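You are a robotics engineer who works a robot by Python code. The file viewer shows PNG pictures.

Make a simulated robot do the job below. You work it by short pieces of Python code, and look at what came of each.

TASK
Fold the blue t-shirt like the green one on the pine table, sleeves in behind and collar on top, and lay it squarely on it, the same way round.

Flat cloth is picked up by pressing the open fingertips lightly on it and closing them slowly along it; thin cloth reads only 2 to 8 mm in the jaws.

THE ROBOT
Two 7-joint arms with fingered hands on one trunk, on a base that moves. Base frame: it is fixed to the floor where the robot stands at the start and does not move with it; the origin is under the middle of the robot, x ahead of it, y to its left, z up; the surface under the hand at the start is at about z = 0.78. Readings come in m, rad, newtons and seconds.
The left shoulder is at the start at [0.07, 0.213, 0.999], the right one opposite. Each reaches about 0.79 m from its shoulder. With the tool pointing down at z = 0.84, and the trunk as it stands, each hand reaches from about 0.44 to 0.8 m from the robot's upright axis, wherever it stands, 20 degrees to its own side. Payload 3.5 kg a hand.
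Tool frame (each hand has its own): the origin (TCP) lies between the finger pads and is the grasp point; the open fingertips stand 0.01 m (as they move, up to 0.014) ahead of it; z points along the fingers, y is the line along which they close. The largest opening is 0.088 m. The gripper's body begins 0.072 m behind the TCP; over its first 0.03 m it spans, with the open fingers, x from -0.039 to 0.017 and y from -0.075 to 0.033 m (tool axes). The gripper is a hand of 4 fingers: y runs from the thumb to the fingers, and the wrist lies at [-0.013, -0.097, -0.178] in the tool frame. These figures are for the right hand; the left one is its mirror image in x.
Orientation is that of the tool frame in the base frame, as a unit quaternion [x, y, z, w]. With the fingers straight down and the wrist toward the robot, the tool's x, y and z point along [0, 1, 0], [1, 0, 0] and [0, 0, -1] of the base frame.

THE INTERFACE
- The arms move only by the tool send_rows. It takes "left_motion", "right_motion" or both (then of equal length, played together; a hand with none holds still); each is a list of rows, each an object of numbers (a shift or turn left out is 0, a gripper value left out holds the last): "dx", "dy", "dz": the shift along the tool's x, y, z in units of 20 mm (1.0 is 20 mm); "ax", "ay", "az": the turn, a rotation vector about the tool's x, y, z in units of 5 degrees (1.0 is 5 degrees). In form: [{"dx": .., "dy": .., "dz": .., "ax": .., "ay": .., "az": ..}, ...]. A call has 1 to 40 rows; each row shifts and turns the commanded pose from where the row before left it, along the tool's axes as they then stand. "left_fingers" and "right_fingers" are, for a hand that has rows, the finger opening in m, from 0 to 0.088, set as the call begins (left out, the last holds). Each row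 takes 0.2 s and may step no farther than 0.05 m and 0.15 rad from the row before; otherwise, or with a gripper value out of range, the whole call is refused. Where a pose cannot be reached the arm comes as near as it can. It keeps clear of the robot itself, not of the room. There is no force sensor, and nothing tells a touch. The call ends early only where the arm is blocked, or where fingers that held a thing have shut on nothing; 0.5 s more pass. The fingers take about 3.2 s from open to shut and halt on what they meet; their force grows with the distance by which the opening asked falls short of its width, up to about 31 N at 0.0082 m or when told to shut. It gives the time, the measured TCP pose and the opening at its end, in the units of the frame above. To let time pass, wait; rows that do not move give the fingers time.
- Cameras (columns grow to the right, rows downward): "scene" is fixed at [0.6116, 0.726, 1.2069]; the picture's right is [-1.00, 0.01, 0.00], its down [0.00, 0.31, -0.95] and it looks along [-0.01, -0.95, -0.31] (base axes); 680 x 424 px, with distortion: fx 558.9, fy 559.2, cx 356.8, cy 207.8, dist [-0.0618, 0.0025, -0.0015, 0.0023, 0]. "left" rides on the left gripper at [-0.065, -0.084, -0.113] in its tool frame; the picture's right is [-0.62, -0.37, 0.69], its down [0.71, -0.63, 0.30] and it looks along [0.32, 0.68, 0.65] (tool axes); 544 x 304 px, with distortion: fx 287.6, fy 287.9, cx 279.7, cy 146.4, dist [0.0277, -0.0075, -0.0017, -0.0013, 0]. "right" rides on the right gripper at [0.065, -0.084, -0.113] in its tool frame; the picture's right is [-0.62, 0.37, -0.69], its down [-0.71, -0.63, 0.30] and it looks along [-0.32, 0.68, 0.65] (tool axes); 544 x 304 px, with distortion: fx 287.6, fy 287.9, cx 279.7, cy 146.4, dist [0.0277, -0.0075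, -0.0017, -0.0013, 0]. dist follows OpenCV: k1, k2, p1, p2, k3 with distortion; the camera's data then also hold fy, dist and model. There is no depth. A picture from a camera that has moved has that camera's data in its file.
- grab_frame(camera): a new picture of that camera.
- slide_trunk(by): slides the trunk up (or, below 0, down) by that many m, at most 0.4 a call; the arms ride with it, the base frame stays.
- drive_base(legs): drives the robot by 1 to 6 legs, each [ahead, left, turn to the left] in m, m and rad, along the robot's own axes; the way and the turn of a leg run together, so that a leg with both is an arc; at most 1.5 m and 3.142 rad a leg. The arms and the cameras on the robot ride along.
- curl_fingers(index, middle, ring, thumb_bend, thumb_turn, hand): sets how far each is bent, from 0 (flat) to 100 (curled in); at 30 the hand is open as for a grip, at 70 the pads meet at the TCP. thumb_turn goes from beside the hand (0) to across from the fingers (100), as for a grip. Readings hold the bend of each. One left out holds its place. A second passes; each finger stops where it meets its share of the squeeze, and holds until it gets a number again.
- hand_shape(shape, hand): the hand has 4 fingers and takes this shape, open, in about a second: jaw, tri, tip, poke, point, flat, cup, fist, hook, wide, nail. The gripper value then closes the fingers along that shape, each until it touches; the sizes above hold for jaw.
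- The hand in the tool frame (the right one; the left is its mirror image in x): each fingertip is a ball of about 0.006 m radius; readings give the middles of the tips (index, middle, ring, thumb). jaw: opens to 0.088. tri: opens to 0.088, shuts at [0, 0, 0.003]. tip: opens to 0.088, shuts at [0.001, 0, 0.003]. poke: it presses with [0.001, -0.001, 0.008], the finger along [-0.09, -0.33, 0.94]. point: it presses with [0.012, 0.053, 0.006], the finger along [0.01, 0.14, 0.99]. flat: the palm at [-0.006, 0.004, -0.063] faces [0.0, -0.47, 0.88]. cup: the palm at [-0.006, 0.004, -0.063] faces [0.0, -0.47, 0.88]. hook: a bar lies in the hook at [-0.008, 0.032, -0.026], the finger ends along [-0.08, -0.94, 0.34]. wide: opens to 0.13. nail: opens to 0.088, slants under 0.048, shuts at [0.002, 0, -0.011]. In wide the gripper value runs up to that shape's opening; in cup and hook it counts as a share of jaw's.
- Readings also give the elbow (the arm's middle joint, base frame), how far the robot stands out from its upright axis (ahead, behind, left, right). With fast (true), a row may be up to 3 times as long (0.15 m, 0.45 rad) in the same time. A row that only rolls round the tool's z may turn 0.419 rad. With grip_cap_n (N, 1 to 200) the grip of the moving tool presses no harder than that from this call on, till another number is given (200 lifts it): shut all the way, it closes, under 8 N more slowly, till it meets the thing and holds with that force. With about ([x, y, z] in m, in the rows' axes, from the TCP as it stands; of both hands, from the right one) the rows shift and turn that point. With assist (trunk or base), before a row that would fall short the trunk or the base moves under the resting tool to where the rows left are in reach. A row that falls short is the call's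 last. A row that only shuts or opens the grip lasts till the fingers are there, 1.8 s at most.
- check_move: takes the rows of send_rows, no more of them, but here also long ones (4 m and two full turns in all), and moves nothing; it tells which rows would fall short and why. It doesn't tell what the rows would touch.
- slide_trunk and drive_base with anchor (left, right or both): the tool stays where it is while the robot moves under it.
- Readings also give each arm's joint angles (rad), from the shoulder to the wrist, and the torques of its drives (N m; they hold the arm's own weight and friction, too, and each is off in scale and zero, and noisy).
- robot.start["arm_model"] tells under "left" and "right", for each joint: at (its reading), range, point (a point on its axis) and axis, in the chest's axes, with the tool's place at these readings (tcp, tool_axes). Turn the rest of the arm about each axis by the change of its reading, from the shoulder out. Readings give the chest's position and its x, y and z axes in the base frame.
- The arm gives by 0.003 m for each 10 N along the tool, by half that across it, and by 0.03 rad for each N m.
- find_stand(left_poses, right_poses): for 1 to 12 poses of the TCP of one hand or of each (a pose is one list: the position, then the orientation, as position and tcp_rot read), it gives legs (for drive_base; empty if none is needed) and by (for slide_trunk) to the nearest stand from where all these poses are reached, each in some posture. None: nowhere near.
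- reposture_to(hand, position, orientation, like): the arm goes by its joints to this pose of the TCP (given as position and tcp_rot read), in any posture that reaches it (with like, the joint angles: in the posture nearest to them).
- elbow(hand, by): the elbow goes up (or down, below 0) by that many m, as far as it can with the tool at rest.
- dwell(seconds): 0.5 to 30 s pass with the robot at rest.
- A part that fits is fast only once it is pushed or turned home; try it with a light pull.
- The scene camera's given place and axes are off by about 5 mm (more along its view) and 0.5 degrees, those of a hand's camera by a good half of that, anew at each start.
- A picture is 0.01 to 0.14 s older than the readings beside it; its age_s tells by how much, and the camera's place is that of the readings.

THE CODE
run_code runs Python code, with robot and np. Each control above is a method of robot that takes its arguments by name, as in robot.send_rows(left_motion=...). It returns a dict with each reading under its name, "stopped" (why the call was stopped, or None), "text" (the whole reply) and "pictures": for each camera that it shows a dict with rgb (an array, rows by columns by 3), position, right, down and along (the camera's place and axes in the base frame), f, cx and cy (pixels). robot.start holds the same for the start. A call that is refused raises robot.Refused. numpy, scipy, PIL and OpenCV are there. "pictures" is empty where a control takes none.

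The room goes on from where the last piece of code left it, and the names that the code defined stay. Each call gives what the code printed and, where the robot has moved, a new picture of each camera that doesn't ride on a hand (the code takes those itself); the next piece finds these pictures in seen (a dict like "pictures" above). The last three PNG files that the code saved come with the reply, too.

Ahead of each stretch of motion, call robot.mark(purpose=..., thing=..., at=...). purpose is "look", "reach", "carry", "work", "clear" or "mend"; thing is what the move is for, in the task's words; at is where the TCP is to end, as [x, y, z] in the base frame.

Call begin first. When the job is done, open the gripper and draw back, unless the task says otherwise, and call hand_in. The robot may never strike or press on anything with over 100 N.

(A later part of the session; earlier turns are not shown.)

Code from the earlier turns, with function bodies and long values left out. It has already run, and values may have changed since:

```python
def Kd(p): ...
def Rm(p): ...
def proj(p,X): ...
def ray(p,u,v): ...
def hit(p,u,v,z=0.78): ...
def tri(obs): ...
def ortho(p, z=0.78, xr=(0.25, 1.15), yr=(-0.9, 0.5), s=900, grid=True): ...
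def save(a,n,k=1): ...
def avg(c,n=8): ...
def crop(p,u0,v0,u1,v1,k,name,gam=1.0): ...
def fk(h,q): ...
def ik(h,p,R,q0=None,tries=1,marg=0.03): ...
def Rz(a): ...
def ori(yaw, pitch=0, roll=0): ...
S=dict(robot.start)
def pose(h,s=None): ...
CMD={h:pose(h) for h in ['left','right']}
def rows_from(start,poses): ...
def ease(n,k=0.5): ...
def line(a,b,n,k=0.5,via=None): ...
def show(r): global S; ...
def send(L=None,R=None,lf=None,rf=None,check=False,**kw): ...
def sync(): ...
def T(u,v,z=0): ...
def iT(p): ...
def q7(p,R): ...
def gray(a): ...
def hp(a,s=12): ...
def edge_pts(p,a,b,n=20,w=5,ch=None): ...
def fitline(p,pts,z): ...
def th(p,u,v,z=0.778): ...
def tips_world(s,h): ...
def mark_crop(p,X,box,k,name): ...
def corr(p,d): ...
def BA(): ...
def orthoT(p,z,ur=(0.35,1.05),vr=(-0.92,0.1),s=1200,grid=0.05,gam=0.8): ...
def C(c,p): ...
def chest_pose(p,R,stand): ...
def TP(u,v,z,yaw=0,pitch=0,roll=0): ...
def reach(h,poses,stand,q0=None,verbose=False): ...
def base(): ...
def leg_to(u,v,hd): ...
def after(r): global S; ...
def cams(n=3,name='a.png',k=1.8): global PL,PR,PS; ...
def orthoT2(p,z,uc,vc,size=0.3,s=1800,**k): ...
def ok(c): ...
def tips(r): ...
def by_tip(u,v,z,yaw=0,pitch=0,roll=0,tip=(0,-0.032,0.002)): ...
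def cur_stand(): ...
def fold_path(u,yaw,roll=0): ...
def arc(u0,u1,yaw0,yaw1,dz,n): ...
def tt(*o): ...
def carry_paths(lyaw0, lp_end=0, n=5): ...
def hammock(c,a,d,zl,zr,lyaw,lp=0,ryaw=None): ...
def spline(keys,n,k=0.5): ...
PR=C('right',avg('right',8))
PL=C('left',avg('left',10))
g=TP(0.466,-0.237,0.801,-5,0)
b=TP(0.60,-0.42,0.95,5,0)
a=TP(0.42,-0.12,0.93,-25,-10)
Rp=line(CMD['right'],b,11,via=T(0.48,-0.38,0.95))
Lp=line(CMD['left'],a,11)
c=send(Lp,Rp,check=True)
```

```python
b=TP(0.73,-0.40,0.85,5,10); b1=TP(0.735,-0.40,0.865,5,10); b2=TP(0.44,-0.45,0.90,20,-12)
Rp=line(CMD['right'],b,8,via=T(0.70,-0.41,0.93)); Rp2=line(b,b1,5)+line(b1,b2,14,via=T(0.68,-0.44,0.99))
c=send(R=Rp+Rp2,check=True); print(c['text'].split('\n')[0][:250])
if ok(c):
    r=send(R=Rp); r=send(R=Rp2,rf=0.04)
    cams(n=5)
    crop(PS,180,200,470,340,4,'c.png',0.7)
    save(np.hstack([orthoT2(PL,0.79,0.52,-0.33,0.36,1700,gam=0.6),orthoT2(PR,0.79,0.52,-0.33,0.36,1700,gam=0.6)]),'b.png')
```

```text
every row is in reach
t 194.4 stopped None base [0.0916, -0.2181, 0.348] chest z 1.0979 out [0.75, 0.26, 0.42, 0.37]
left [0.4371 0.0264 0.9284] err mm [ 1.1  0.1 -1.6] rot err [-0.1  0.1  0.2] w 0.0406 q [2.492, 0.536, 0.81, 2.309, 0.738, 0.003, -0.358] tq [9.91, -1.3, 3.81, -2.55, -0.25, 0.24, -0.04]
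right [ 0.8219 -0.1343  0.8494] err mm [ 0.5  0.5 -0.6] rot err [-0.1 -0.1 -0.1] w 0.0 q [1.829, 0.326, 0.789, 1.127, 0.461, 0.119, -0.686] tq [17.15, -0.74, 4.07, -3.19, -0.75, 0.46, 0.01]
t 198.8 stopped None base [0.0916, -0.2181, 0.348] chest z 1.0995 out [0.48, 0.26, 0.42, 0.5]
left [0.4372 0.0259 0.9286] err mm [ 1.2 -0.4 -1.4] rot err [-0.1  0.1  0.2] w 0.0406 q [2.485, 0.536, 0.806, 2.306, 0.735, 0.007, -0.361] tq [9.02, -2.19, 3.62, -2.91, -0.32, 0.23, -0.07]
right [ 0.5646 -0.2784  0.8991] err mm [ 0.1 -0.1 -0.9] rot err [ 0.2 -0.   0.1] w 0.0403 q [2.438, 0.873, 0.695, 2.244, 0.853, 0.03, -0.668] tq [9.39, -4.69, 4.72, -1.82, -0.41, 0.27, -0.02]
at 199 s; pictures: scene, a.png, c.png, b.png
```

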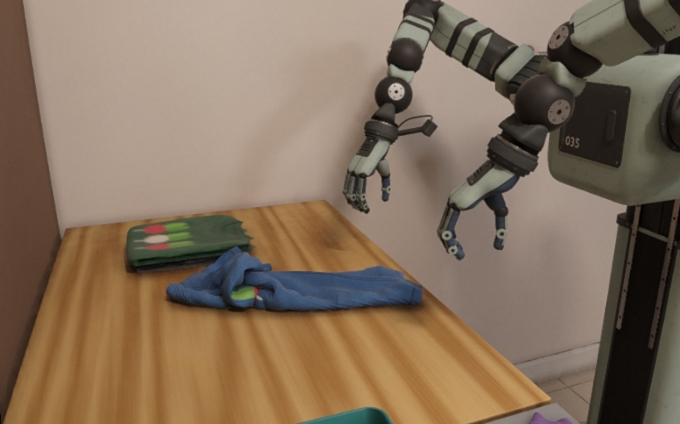

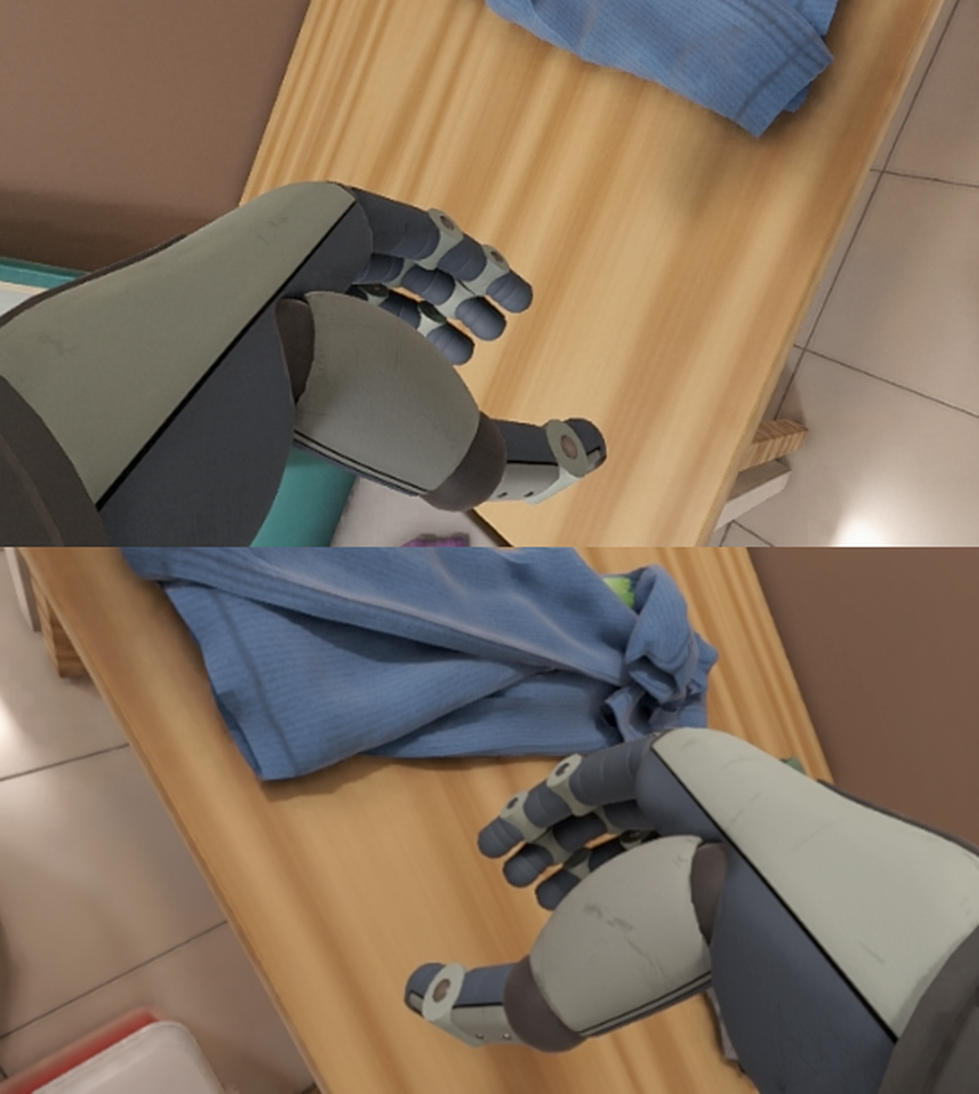

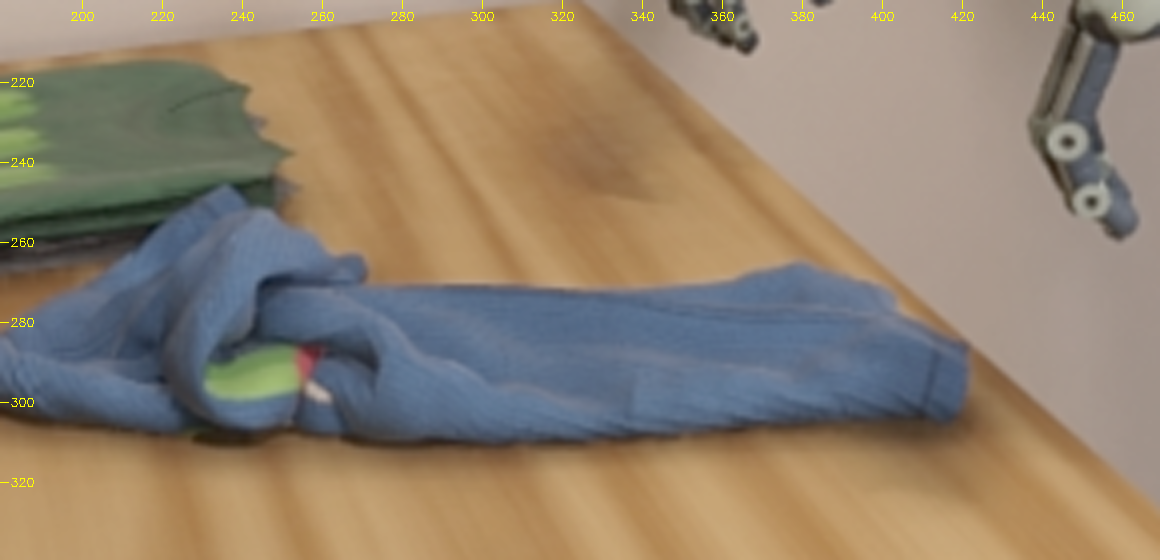

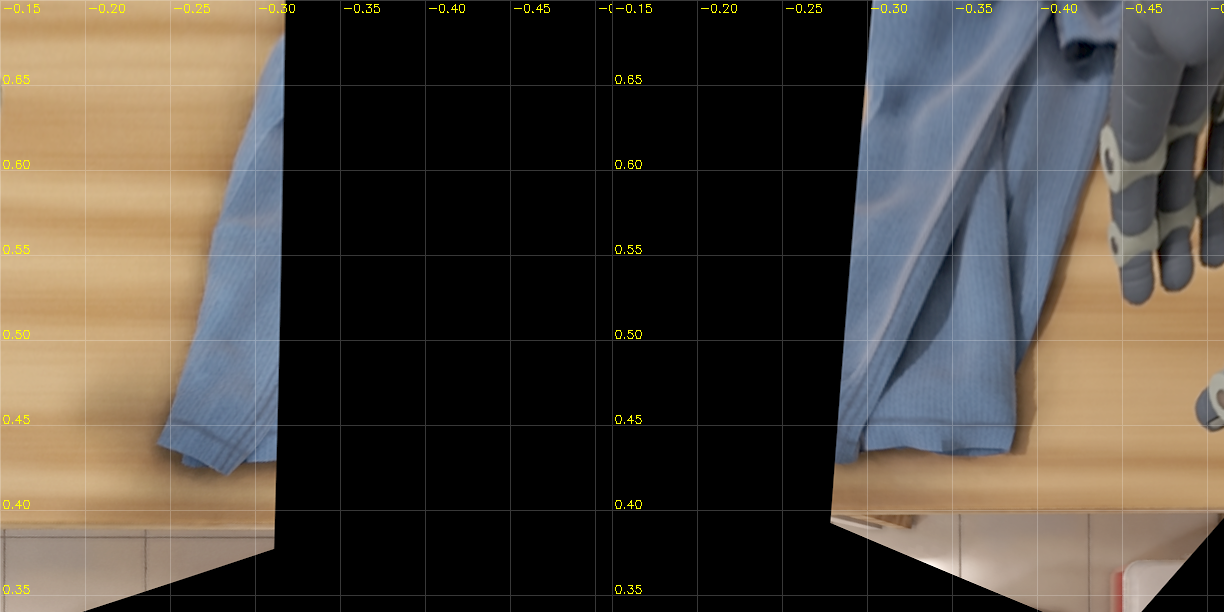

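```python
print('corner',tt((PL,462,34),(PS,421,286)),'roll end',tt((PL,422,75),(PS,418,304)),tt((PR,88,19),(PL,462,34)))
a=TP(0.437,-0.265,0.855,-50,0); b=TP(0.44,-0.47,0.90,35,-5)
Lp=line(CMD['left'],a,8); Rp=line(CMD['right'],b,8)
c=send(Lp,Rp,check=True); print(c['text'].split('\n')[0][:250])
if ok(c):
    robot.mark(purpose='mend',thing='the left hem corner of the blue t-shirt',at=[float(x) for x in T(0.44,-0.27,0.80)])
    r=send(Lp,Rp,lf=0.034)
    cams(n=5)
    crop(PS,340,220,470,330,8,'c.png',0.7)
    save(np.hstack([orthoT2(PL,0.805,0.47,-0.30,0.2,3000,grid=0.02,gam=0.6),orthoT2(PR,0.805,0.47,-0.30,0.2,3000,grid=0.02,gam=0.6)]),'b.png')
```

```text
corner (array([ 0.4197, -0.2807,  0.7961]), array([0.0014, 0.0014])) roll end (array([ 0.4417, -0.2467,  0.7831]), array([0.0012, 0.0012])) (array([ 0.4317, -0.2902,  0.7762]), array([0.0067, 0.0067]))
every row is in reach
t 200.9 stopped None base [0.0916, -0.2181, 0.348] chest z 1.0991 out [0.48, 0.26, 0.33, 0.54]
left [ 0.5014 -0.1053  0.8538] err mm [ 1.2 -0.5 -1.2] rot err [-0.2  0.   0.2] w 0.0349 q [2.107, 0.227, 0.887, 2.079, 0.438, 0.284, -0.716] tq [12.17, 1.2, 4.18, -1.62, -0.64, 0.27, -0.02]
right [ 0.5718 -0.2971  0.8997] err mm [ 0.7  0.1 -0.3] rot err [ 0.   0.2 -0.1] w 0.0403 q [2.498, 1.101, 0.623, 2.25, 0.766, -0.002, -1.112] tq [8.63, -6.26, 5.71, -1.34, -0.63, 0.2, -0.01]
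at 201 s; pictures: scene, a.png, c.png, b.png
```

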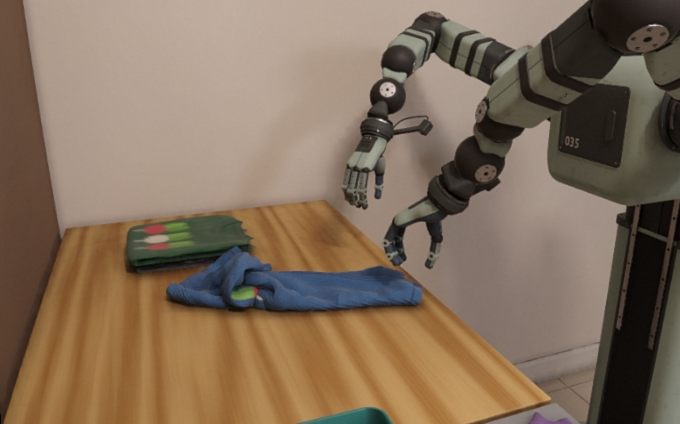

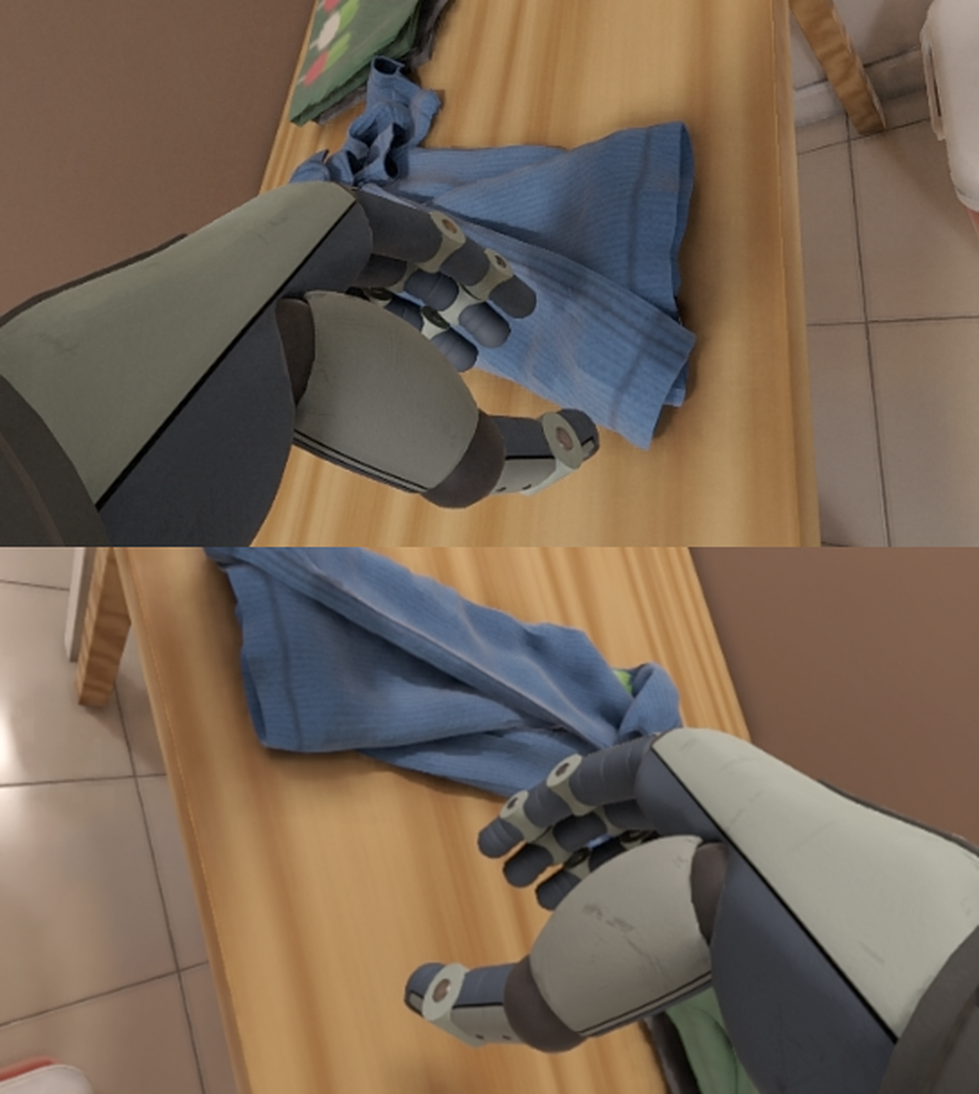

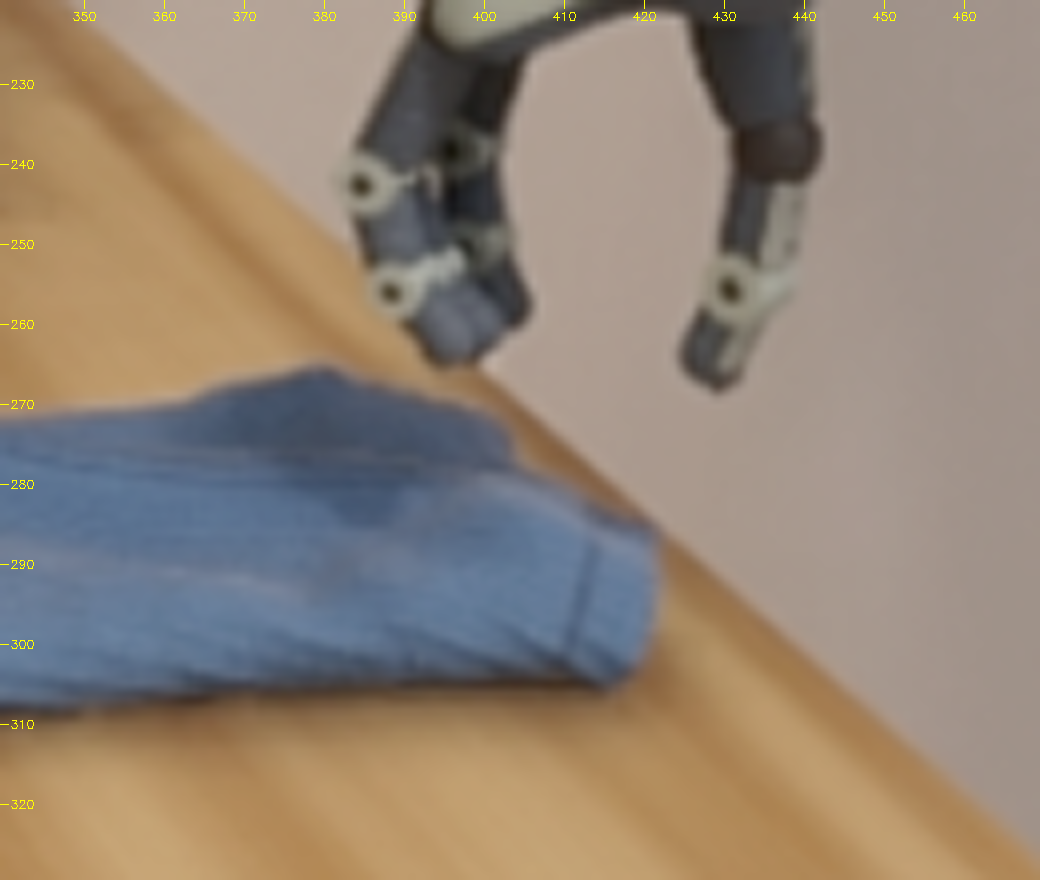

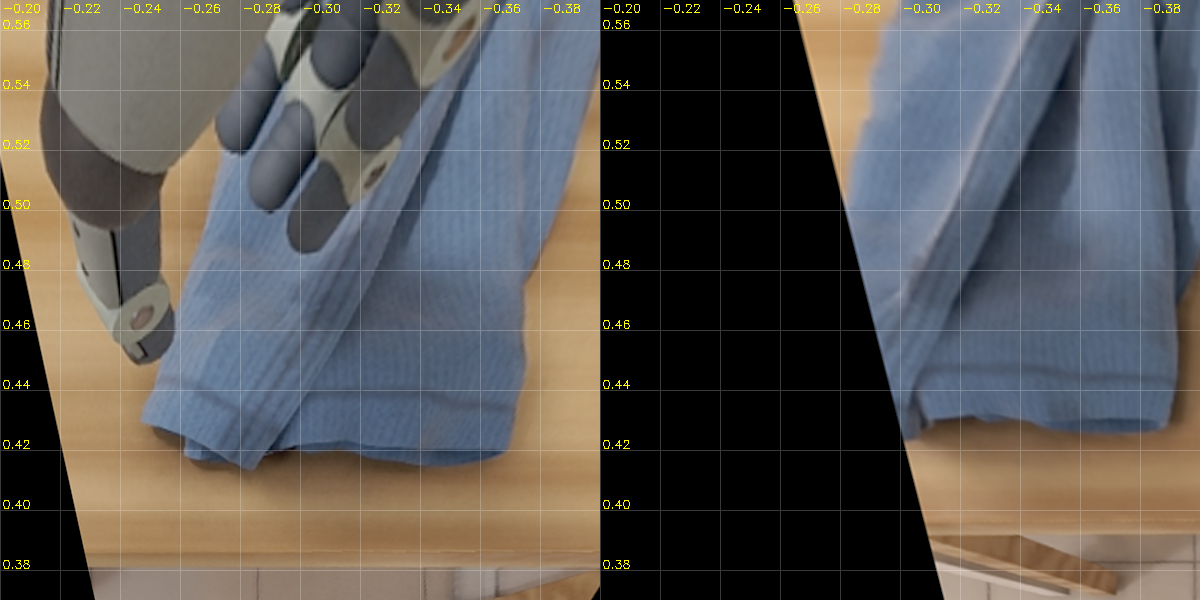

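```python
cams(4,'a.png')
save(PS['rgb'],'b.png')
```

```text
at 201 s; pictures: a.png, b.png
```

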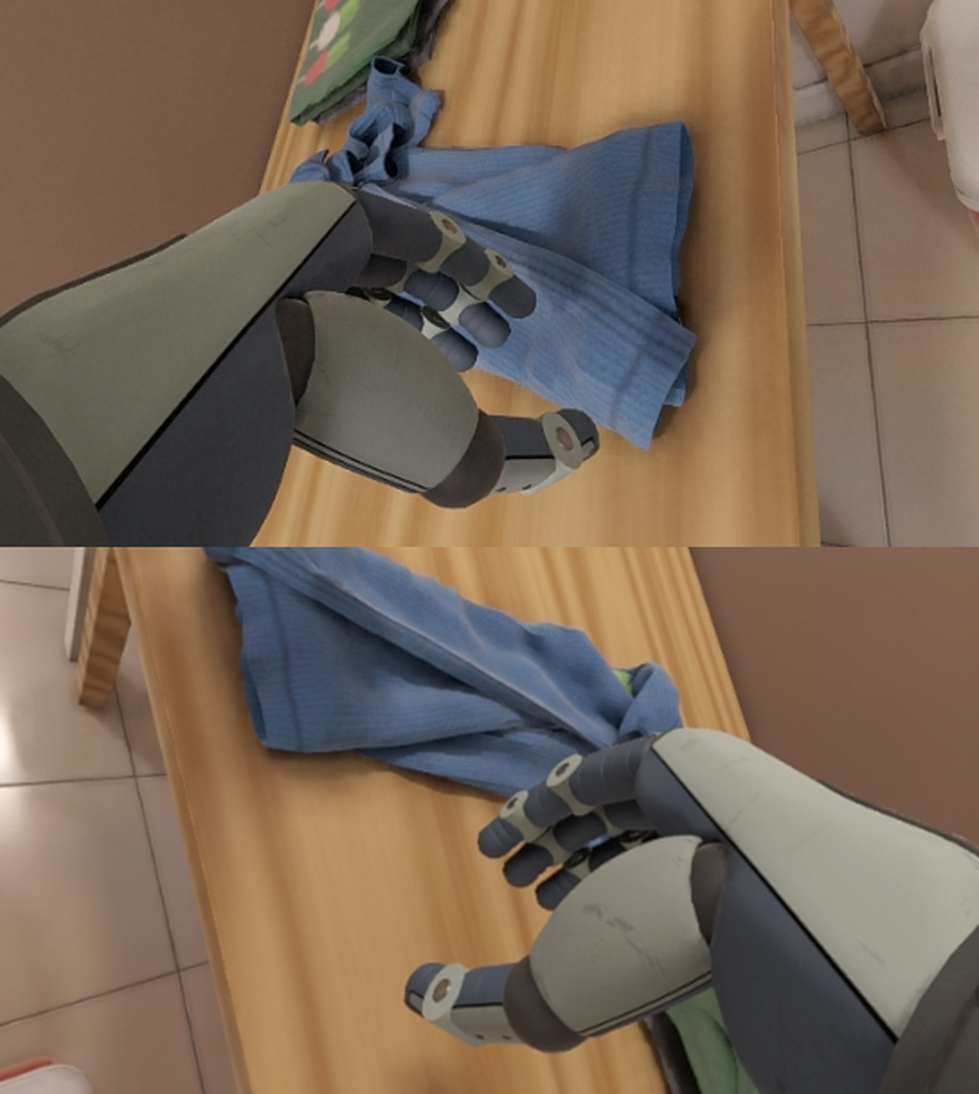

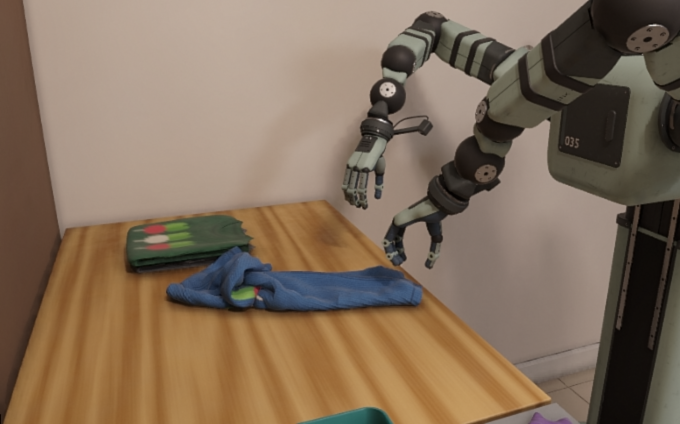

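```python
crop(PL,270,50,420,270,5,'a.png',0.7)
crop(PR,100,0,390,160,4,'b.png',0.7)
a=orthoT(PL,0.79,(0.36,0.66),(-0.48,-0.18),2000,gam=0.7); b=orthoT(PR,0.79,(0.36,0.66),(-0.48,-0.18),2000,gam=0.7)
save(np.hstack([a,b]),'c.png')
print(S.keys())
print(S['left_fingertips'], S['left_opening'] if 'left_opening' in S else '')
print([iT(t).round(4) for t in tips_world(S,'left')])
```

```text
dict_keys(['stopped', 'text', 'time_s', 'left_position', 'left_tcp_rot', 'left_width', 'left_shape', 'left_bend', 'left_fingertips', 'left_joint angles', 'left_joint torques', 'left_elbow', 'right_position', 'right_tcp_rot', 'right_width', 'right_shape', 'right_bend', 'right_fingertips', 'right_joint angles', 'right_joint torques', 'right_elbow', 'trunk travel left (down, up)', 'robot x, y, heading', 'stands out', 'chest position', 'chest axes', 'pictures', 'arm_model', "right joints allow a turn about the tool's z of", "left joints allow a turn about the tool's z of"])
[[-0.0042, 0.0228, 0.0029], [0.0096, 0.0229, 0.0037], [0.0232, 0.0228, 0.0001], [-0.0004, -0.0234, 0.0015]] 
[array([ 0.4495, -0.286 ,  0.8509]), array([ 0.4601, -0.2772,  0.8501]), array([ 0.4704, -0.2683,  0.8537]), array([ 0.4225, -0.2483,  0.8523])]
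at 201 s; pictures: a.png, b.png, c.png
```

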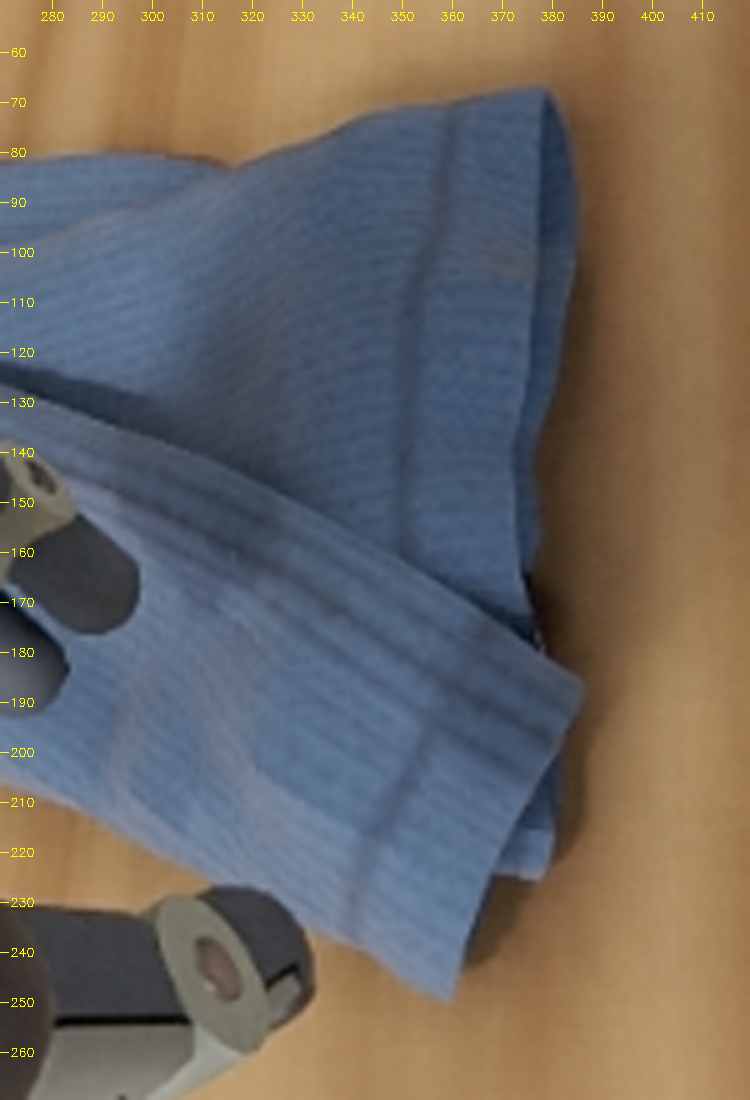

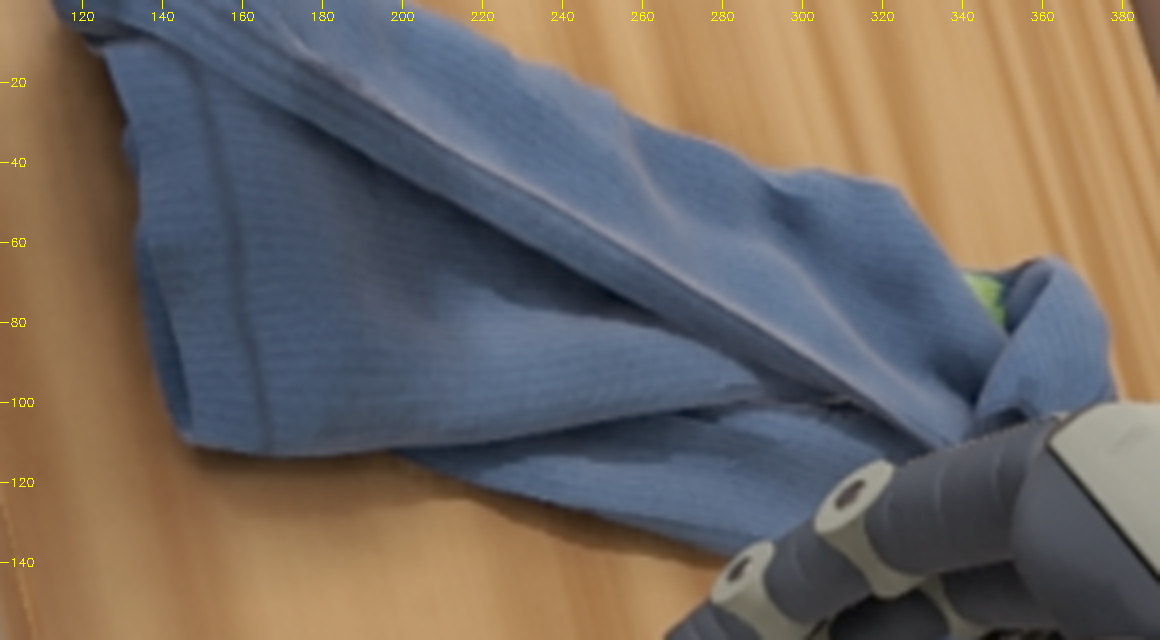

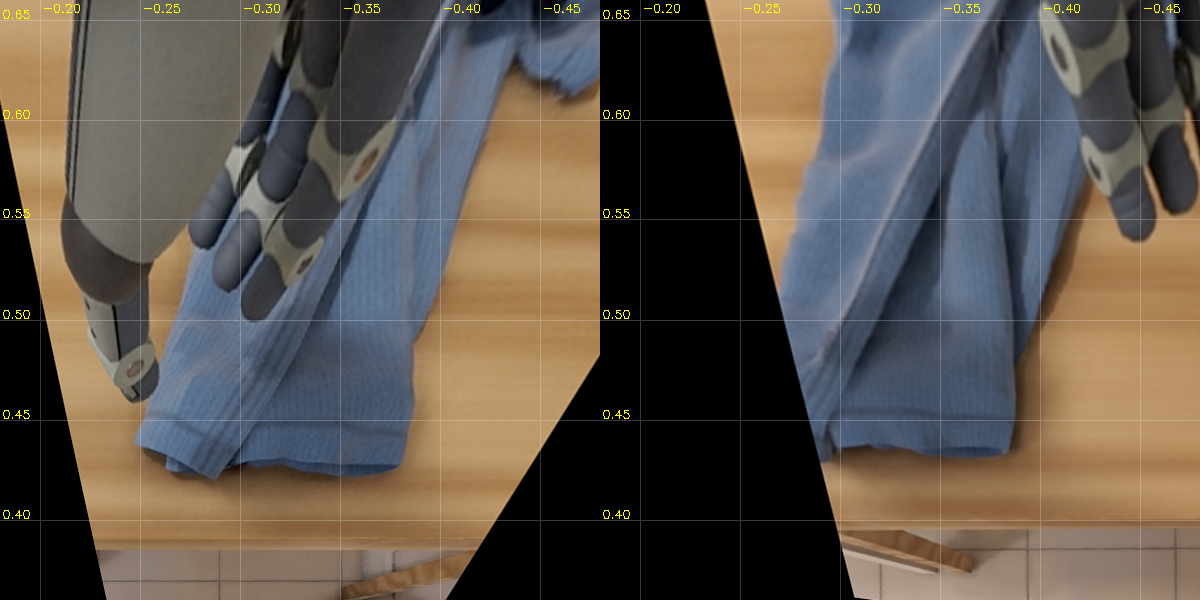

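```python
for z in (0.79,0.796,0.80):
    print(z,[iT(hit(PL,*q,z))[:2].round(3).tolist() for q in [(386,187),(360,249),(350,163),(330,235),(320,145),(378,222)]])
st=cur_stand();print(st)
for yaw in (-80,-95,-105,-117):
    print(yaw,reach('left',[TP(0.44,-0.278,0.794,yaw),TP(0.44,-0.2,1.0,yaw+30,15),TP(0.46,-0.1,1.1,-40,30)],st))
c=send(L=line(CMD['left'],TP(0.44,-0.278,0.81,-105),8),check=True);print(c['text'])
print(S['trunk travel left (down, up)'],S['chest position'])
```

```text
0.79 [[0.421, -0.287], [0.438, -0.248], [0.448, -0.306], [0.461, -0.255], [0.477, -0.325], [0.426, -0.265]]
0.796 [[0.418, -0.286], [0.434, -0.248], [0.444, -0.304], [0.457, -0.254], [0.472, -0.322], [0.423, -0.264]]
0.8 [[0.416, -0.285], [0.432, -0.247], [0.442, -0.303], [0.454, -0.254], [0.469, -0.32], [0.421, -0.264]]
(np.float64(0.01395485260416457), np.float64(-0.23614282137891898), np.float64(0.5389312705526486), 1.0991)
-80 [0, 0, 0]
-95 [0, 0, 0]
-105 [0, 0, 0]
-117 [0, 0, 0]
every row is in reach
left fingertips at the last pose, as now bent (base frame): [[0.505, -0.14, 0.806], [0.519, -0.139, 0.806], [0.533, -0.137, 0.809], [0.507, -0.092, 0.807]]
[-0.662, 0.178] [0.0956, -0.2178, 1.0991]
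at 201 s; pictures: scene
```

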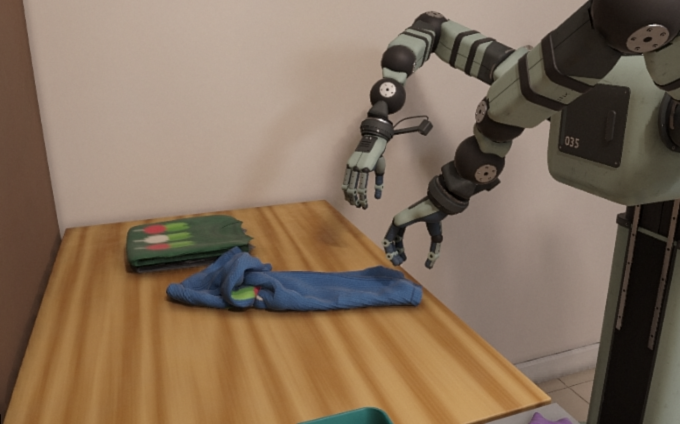

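```python
robot.mark(purpose='mend',thing='left hem corner of the blue t-shirt',at=T(0.445,-0.279,0.794).tolist())
L=line(CMD['left'],TP(0.445,-0.279,0.794,-112),11,via=T(0.445,-0.279,0.845))
c=send(L=L,check=True);print(c['text'][:200])
if ok(c):
    r=send(L=L,lf=0.030); tips(r)
    cams(3,'a.png')
    print([iT(t).round(4) for t in tips_world(S,'left')])
```

```text
every row is in reach
left fingertips at the last pose, as now bent (base frame): [[0.508, -0.138, 0.79], [0.522, -0.139, 0.79], [0.536, -0.14, 0.793], [0.515, -0.092, 0.791]]
t 203.8 stopped None base [0.0916, -0.218, 0.348] chest z 1.0984 out [0.53, 0.26, 0.29, 0.55]
left [ 0.5147 -0.1163  0.7943] err mm [ 2.3 -1.   0.3] rot err [-0.3 -0.1 -0. ] w 0.0314 q [1.888, 0.096, 0.712, 1.552, 0.07, -0.565, -1.777] tq [12.46, 0.73, 2.9, -1.24, -0.44, -0.19, -0.06]
right [ 0.5716 -0.297   0.8996] err mm [ 0.5  0.2 -0.4] rot err [-0.   0.1 -0.2] w 0.0403 q [2.499, 1.101, 0.625, 2.251, 0.768, -0.002, -1.11] tq [7.82, -6.23, 5.35, -1.61, -0.67, 0.14, -0.01]
left tips z tool [0.0034, 0.0027, -0.0007, 0.0025] y [0.0212, 0.02, 0.0213, -0.0212] bend [57.0, 57.0, 57.0, 55.0, 100.0]
right tips z tool [0.0027, 0.0032, -0.0011, 0.0029] y [0.0259, 0.0266, 0.0259, -0.0274] bend [52.0, 52.0, 52.0, 52.0, 100.0]
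[array([ 0.4342, -0.2984,  0.791 ]), array([ 0.4477, -0.3026,  0.7917]), array([ 0.4605, -0.3092,  0.7952]), array([ 0.4542, -0.2608,  0.7917])]
at 204 s; pictures: scene, a.png
```

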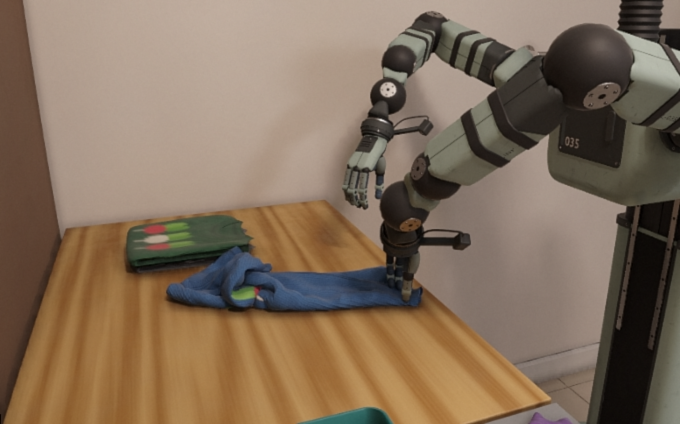

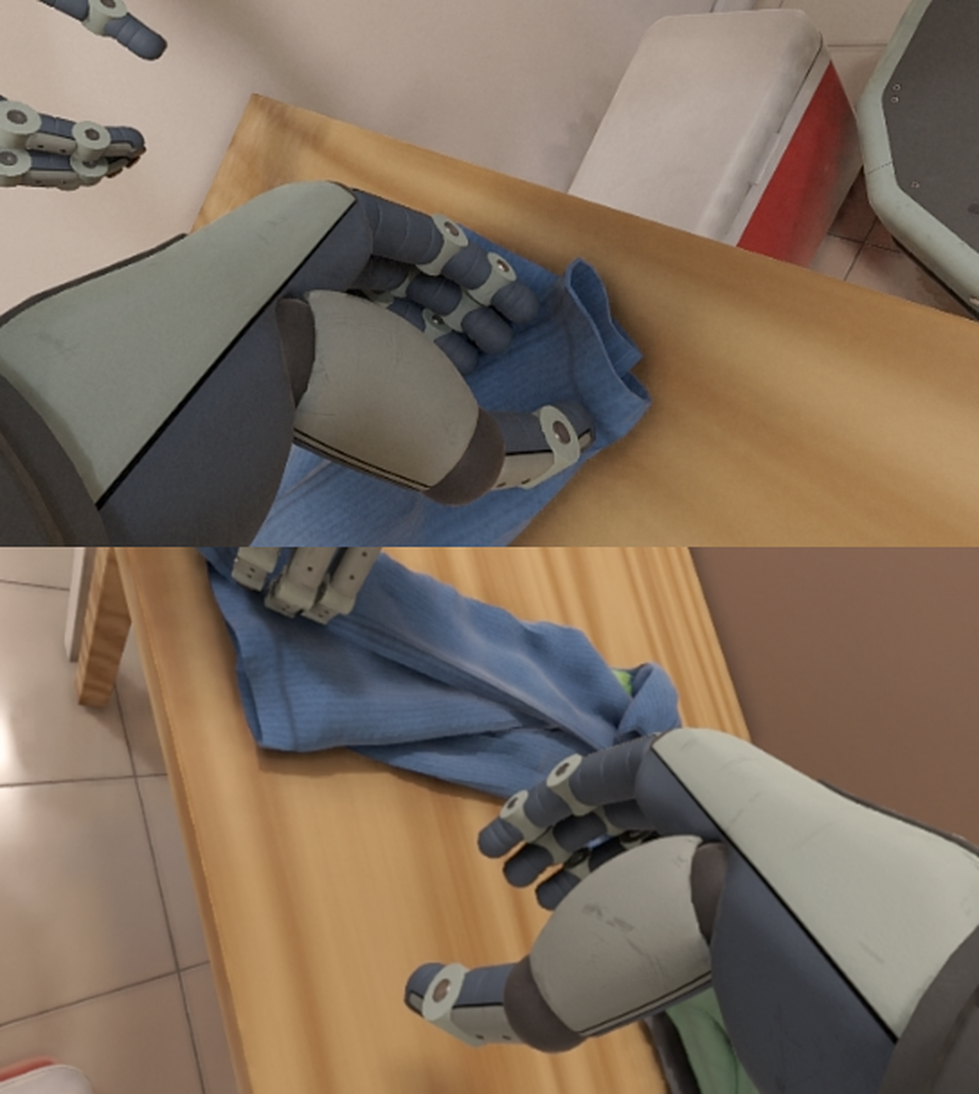

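```python
crop(PL,240,120,380,290,6,'a.png',0.6)
crop(PR,100,0,230,70,8,'b.png',0.6)
```

```text
at 204 s; pictures: a.png, b.png
```

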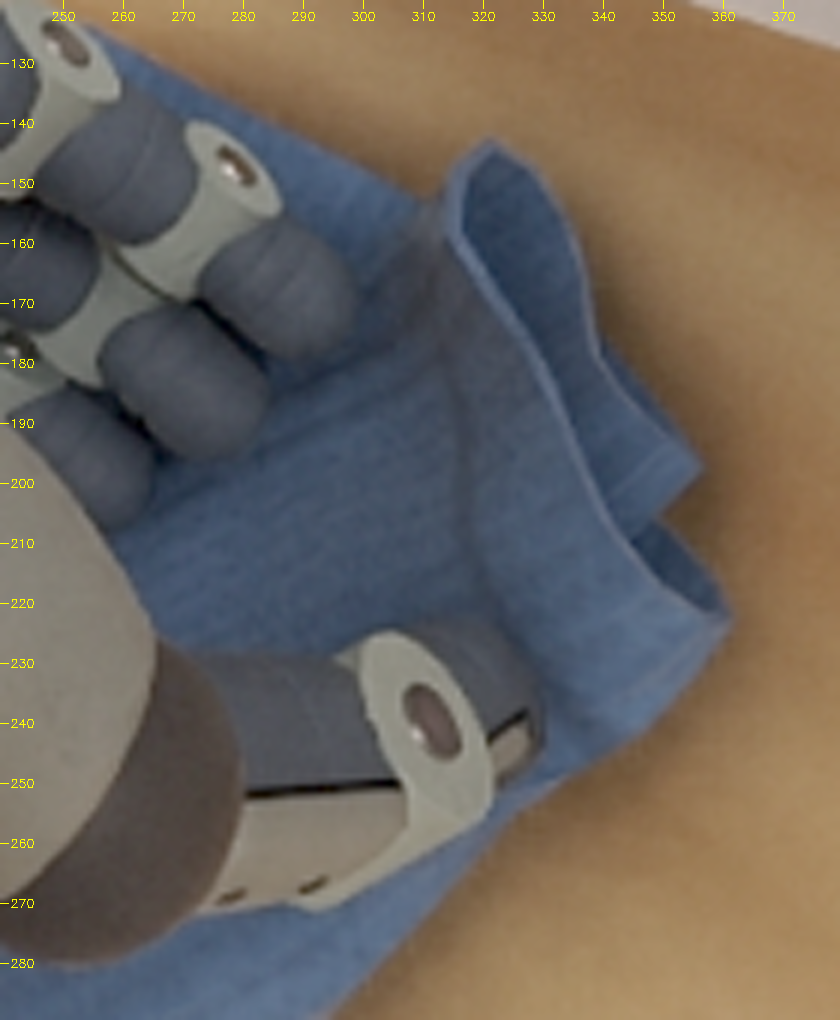

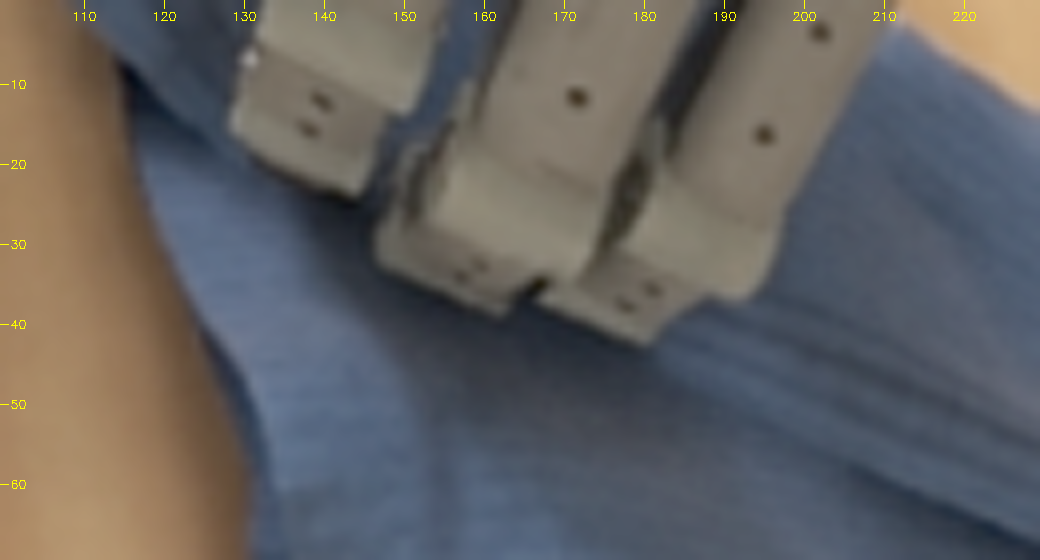

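```python
p,R=CMD['left']
L=[(p-R[:,1]*0.011*min(1,(i+1)/6),R) for i in range(9)]
r=send(L=L,lf=0.0); tips(r)
q=iT(CMD['left'][0])
robot.mark(purpose='mend',thing='left hem corner of the blue t-shirt',at=T(q[0],q[1]+0.03,0.87).tolist())
L=line(CMD['left'],TP(q[0],q[1]+0.03,0.87,-100),7,via=T(q[0],q[1],0.84))
r=send(L=L); tips(r)
cams(3,'a.png')
```

```text
t 206.1 stopped None base [0.0916, -0.218, 0.348] chest z 1.0984 out [0.53, 0.26, 0.3, 0.54]
left [ 0.5147 -0.1052  0.7932] err mm [ 1.8 -0.8 -0.8] rot err [-0.1  0.1 -0. ] w 0.0 q [1.894, 0.113, 0.696, 1.552, 0.065, -0.578, -1.789] tq [13.59, -0.05, 3.64, -1.77, -0.69, -0.12, -0.02]
right [ 0.5717 -0.297   0.8996] err mm [ 0.6  0.2 -0.4] rot err [ 0.   0.2 -0.2] w 0.0403 q [2.499, 1.101, 0.625, 2.251, 0.768, -0.002, -1.11] tq [8.2, -5.76, 4.87, -1.66, -0.65, 0.14, -0.05]
left tips z tool [0.003, 0.0039, 0.0005, 0.0027] y [0.0, -0.0014, -0.0009, -0.0045] bend [71.0, 72.0, 72.0, 70.0, 100.0]
right tips z tool [0.0027, 0.0032, -0.0011, 0.0029] y [0.0259, 0.0266, 0.0259, -0.0274] bend [52.0, 52.0, 52.0, 52.0, 100.0]
t 208.3 stopped None base [0.0916, -0.2181, 0.348] chest z 1.0983 out [0.51, 0.26, 0.35, 0.54]
left [ 0.5039 -0.0768  0.8686] err mm [ 1.  -0.7 -1.4] rot err [-0.1  0.2  0.1] w 0.0 q [2.11, 0.288, 0.731, 1.782, 0.117, -0.499, -1.597] tq [13.77, 0.71, 4.19, -2.17, -0.79, 0.03, 0.0]
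right [ 0.5719 -0.2971  0.8995] err mm [ 0.8  0.1 -0.5] rot err [ 0.   0.2 -0.2] w 0.0403 q [2.499, 1.101, 0.625, 2.25, 0.768, -0.003, -1.11] tq [8.5, -5.8, 5.11, -1.43, -0.61, 0.15, 0.02]
left tips z tool [0.0007, 0.0056, 0.0005, 0.0003] y [-0.0044, 0.0006, -0.0009, 0.0012] bend [72.0, 71.0, 72.0, 74.0, 100.0]
right tips z tool [0.0027, 0.0032, -0.0011, 0.0029] y [0.0259, 0.0266, 0.0259, -0.0274] bend [52.0, 52.0, 52.0, 52.0, 100.0]
at 211 s; pictures: scene, a.png
```

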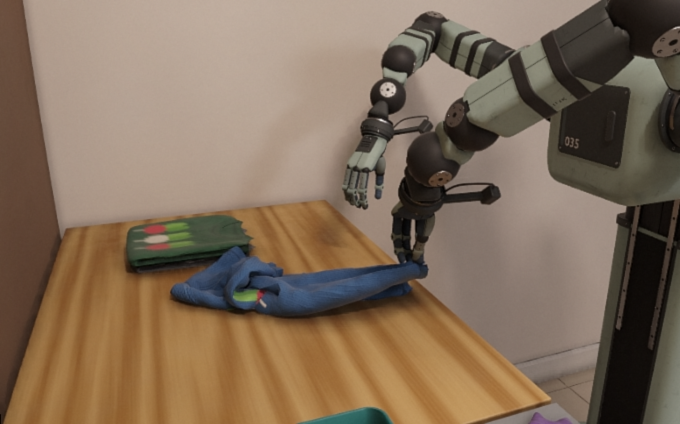

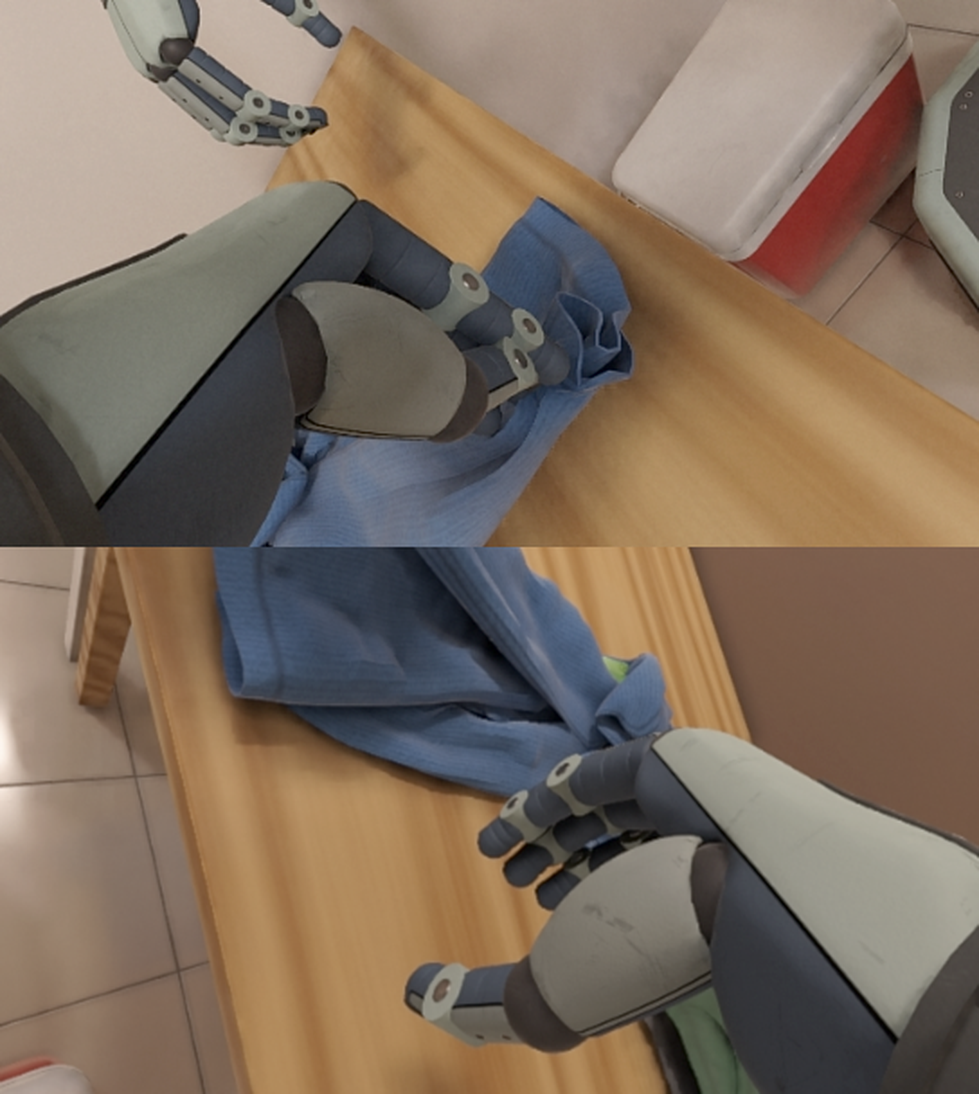

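```python
crop(PL,250,100,380,250,7,'a.png',0.6)
crop(PS,330,230,450,320,8,'b.png',0.6)
```

```text
at 211 s; pictures: a.png, b.png
```

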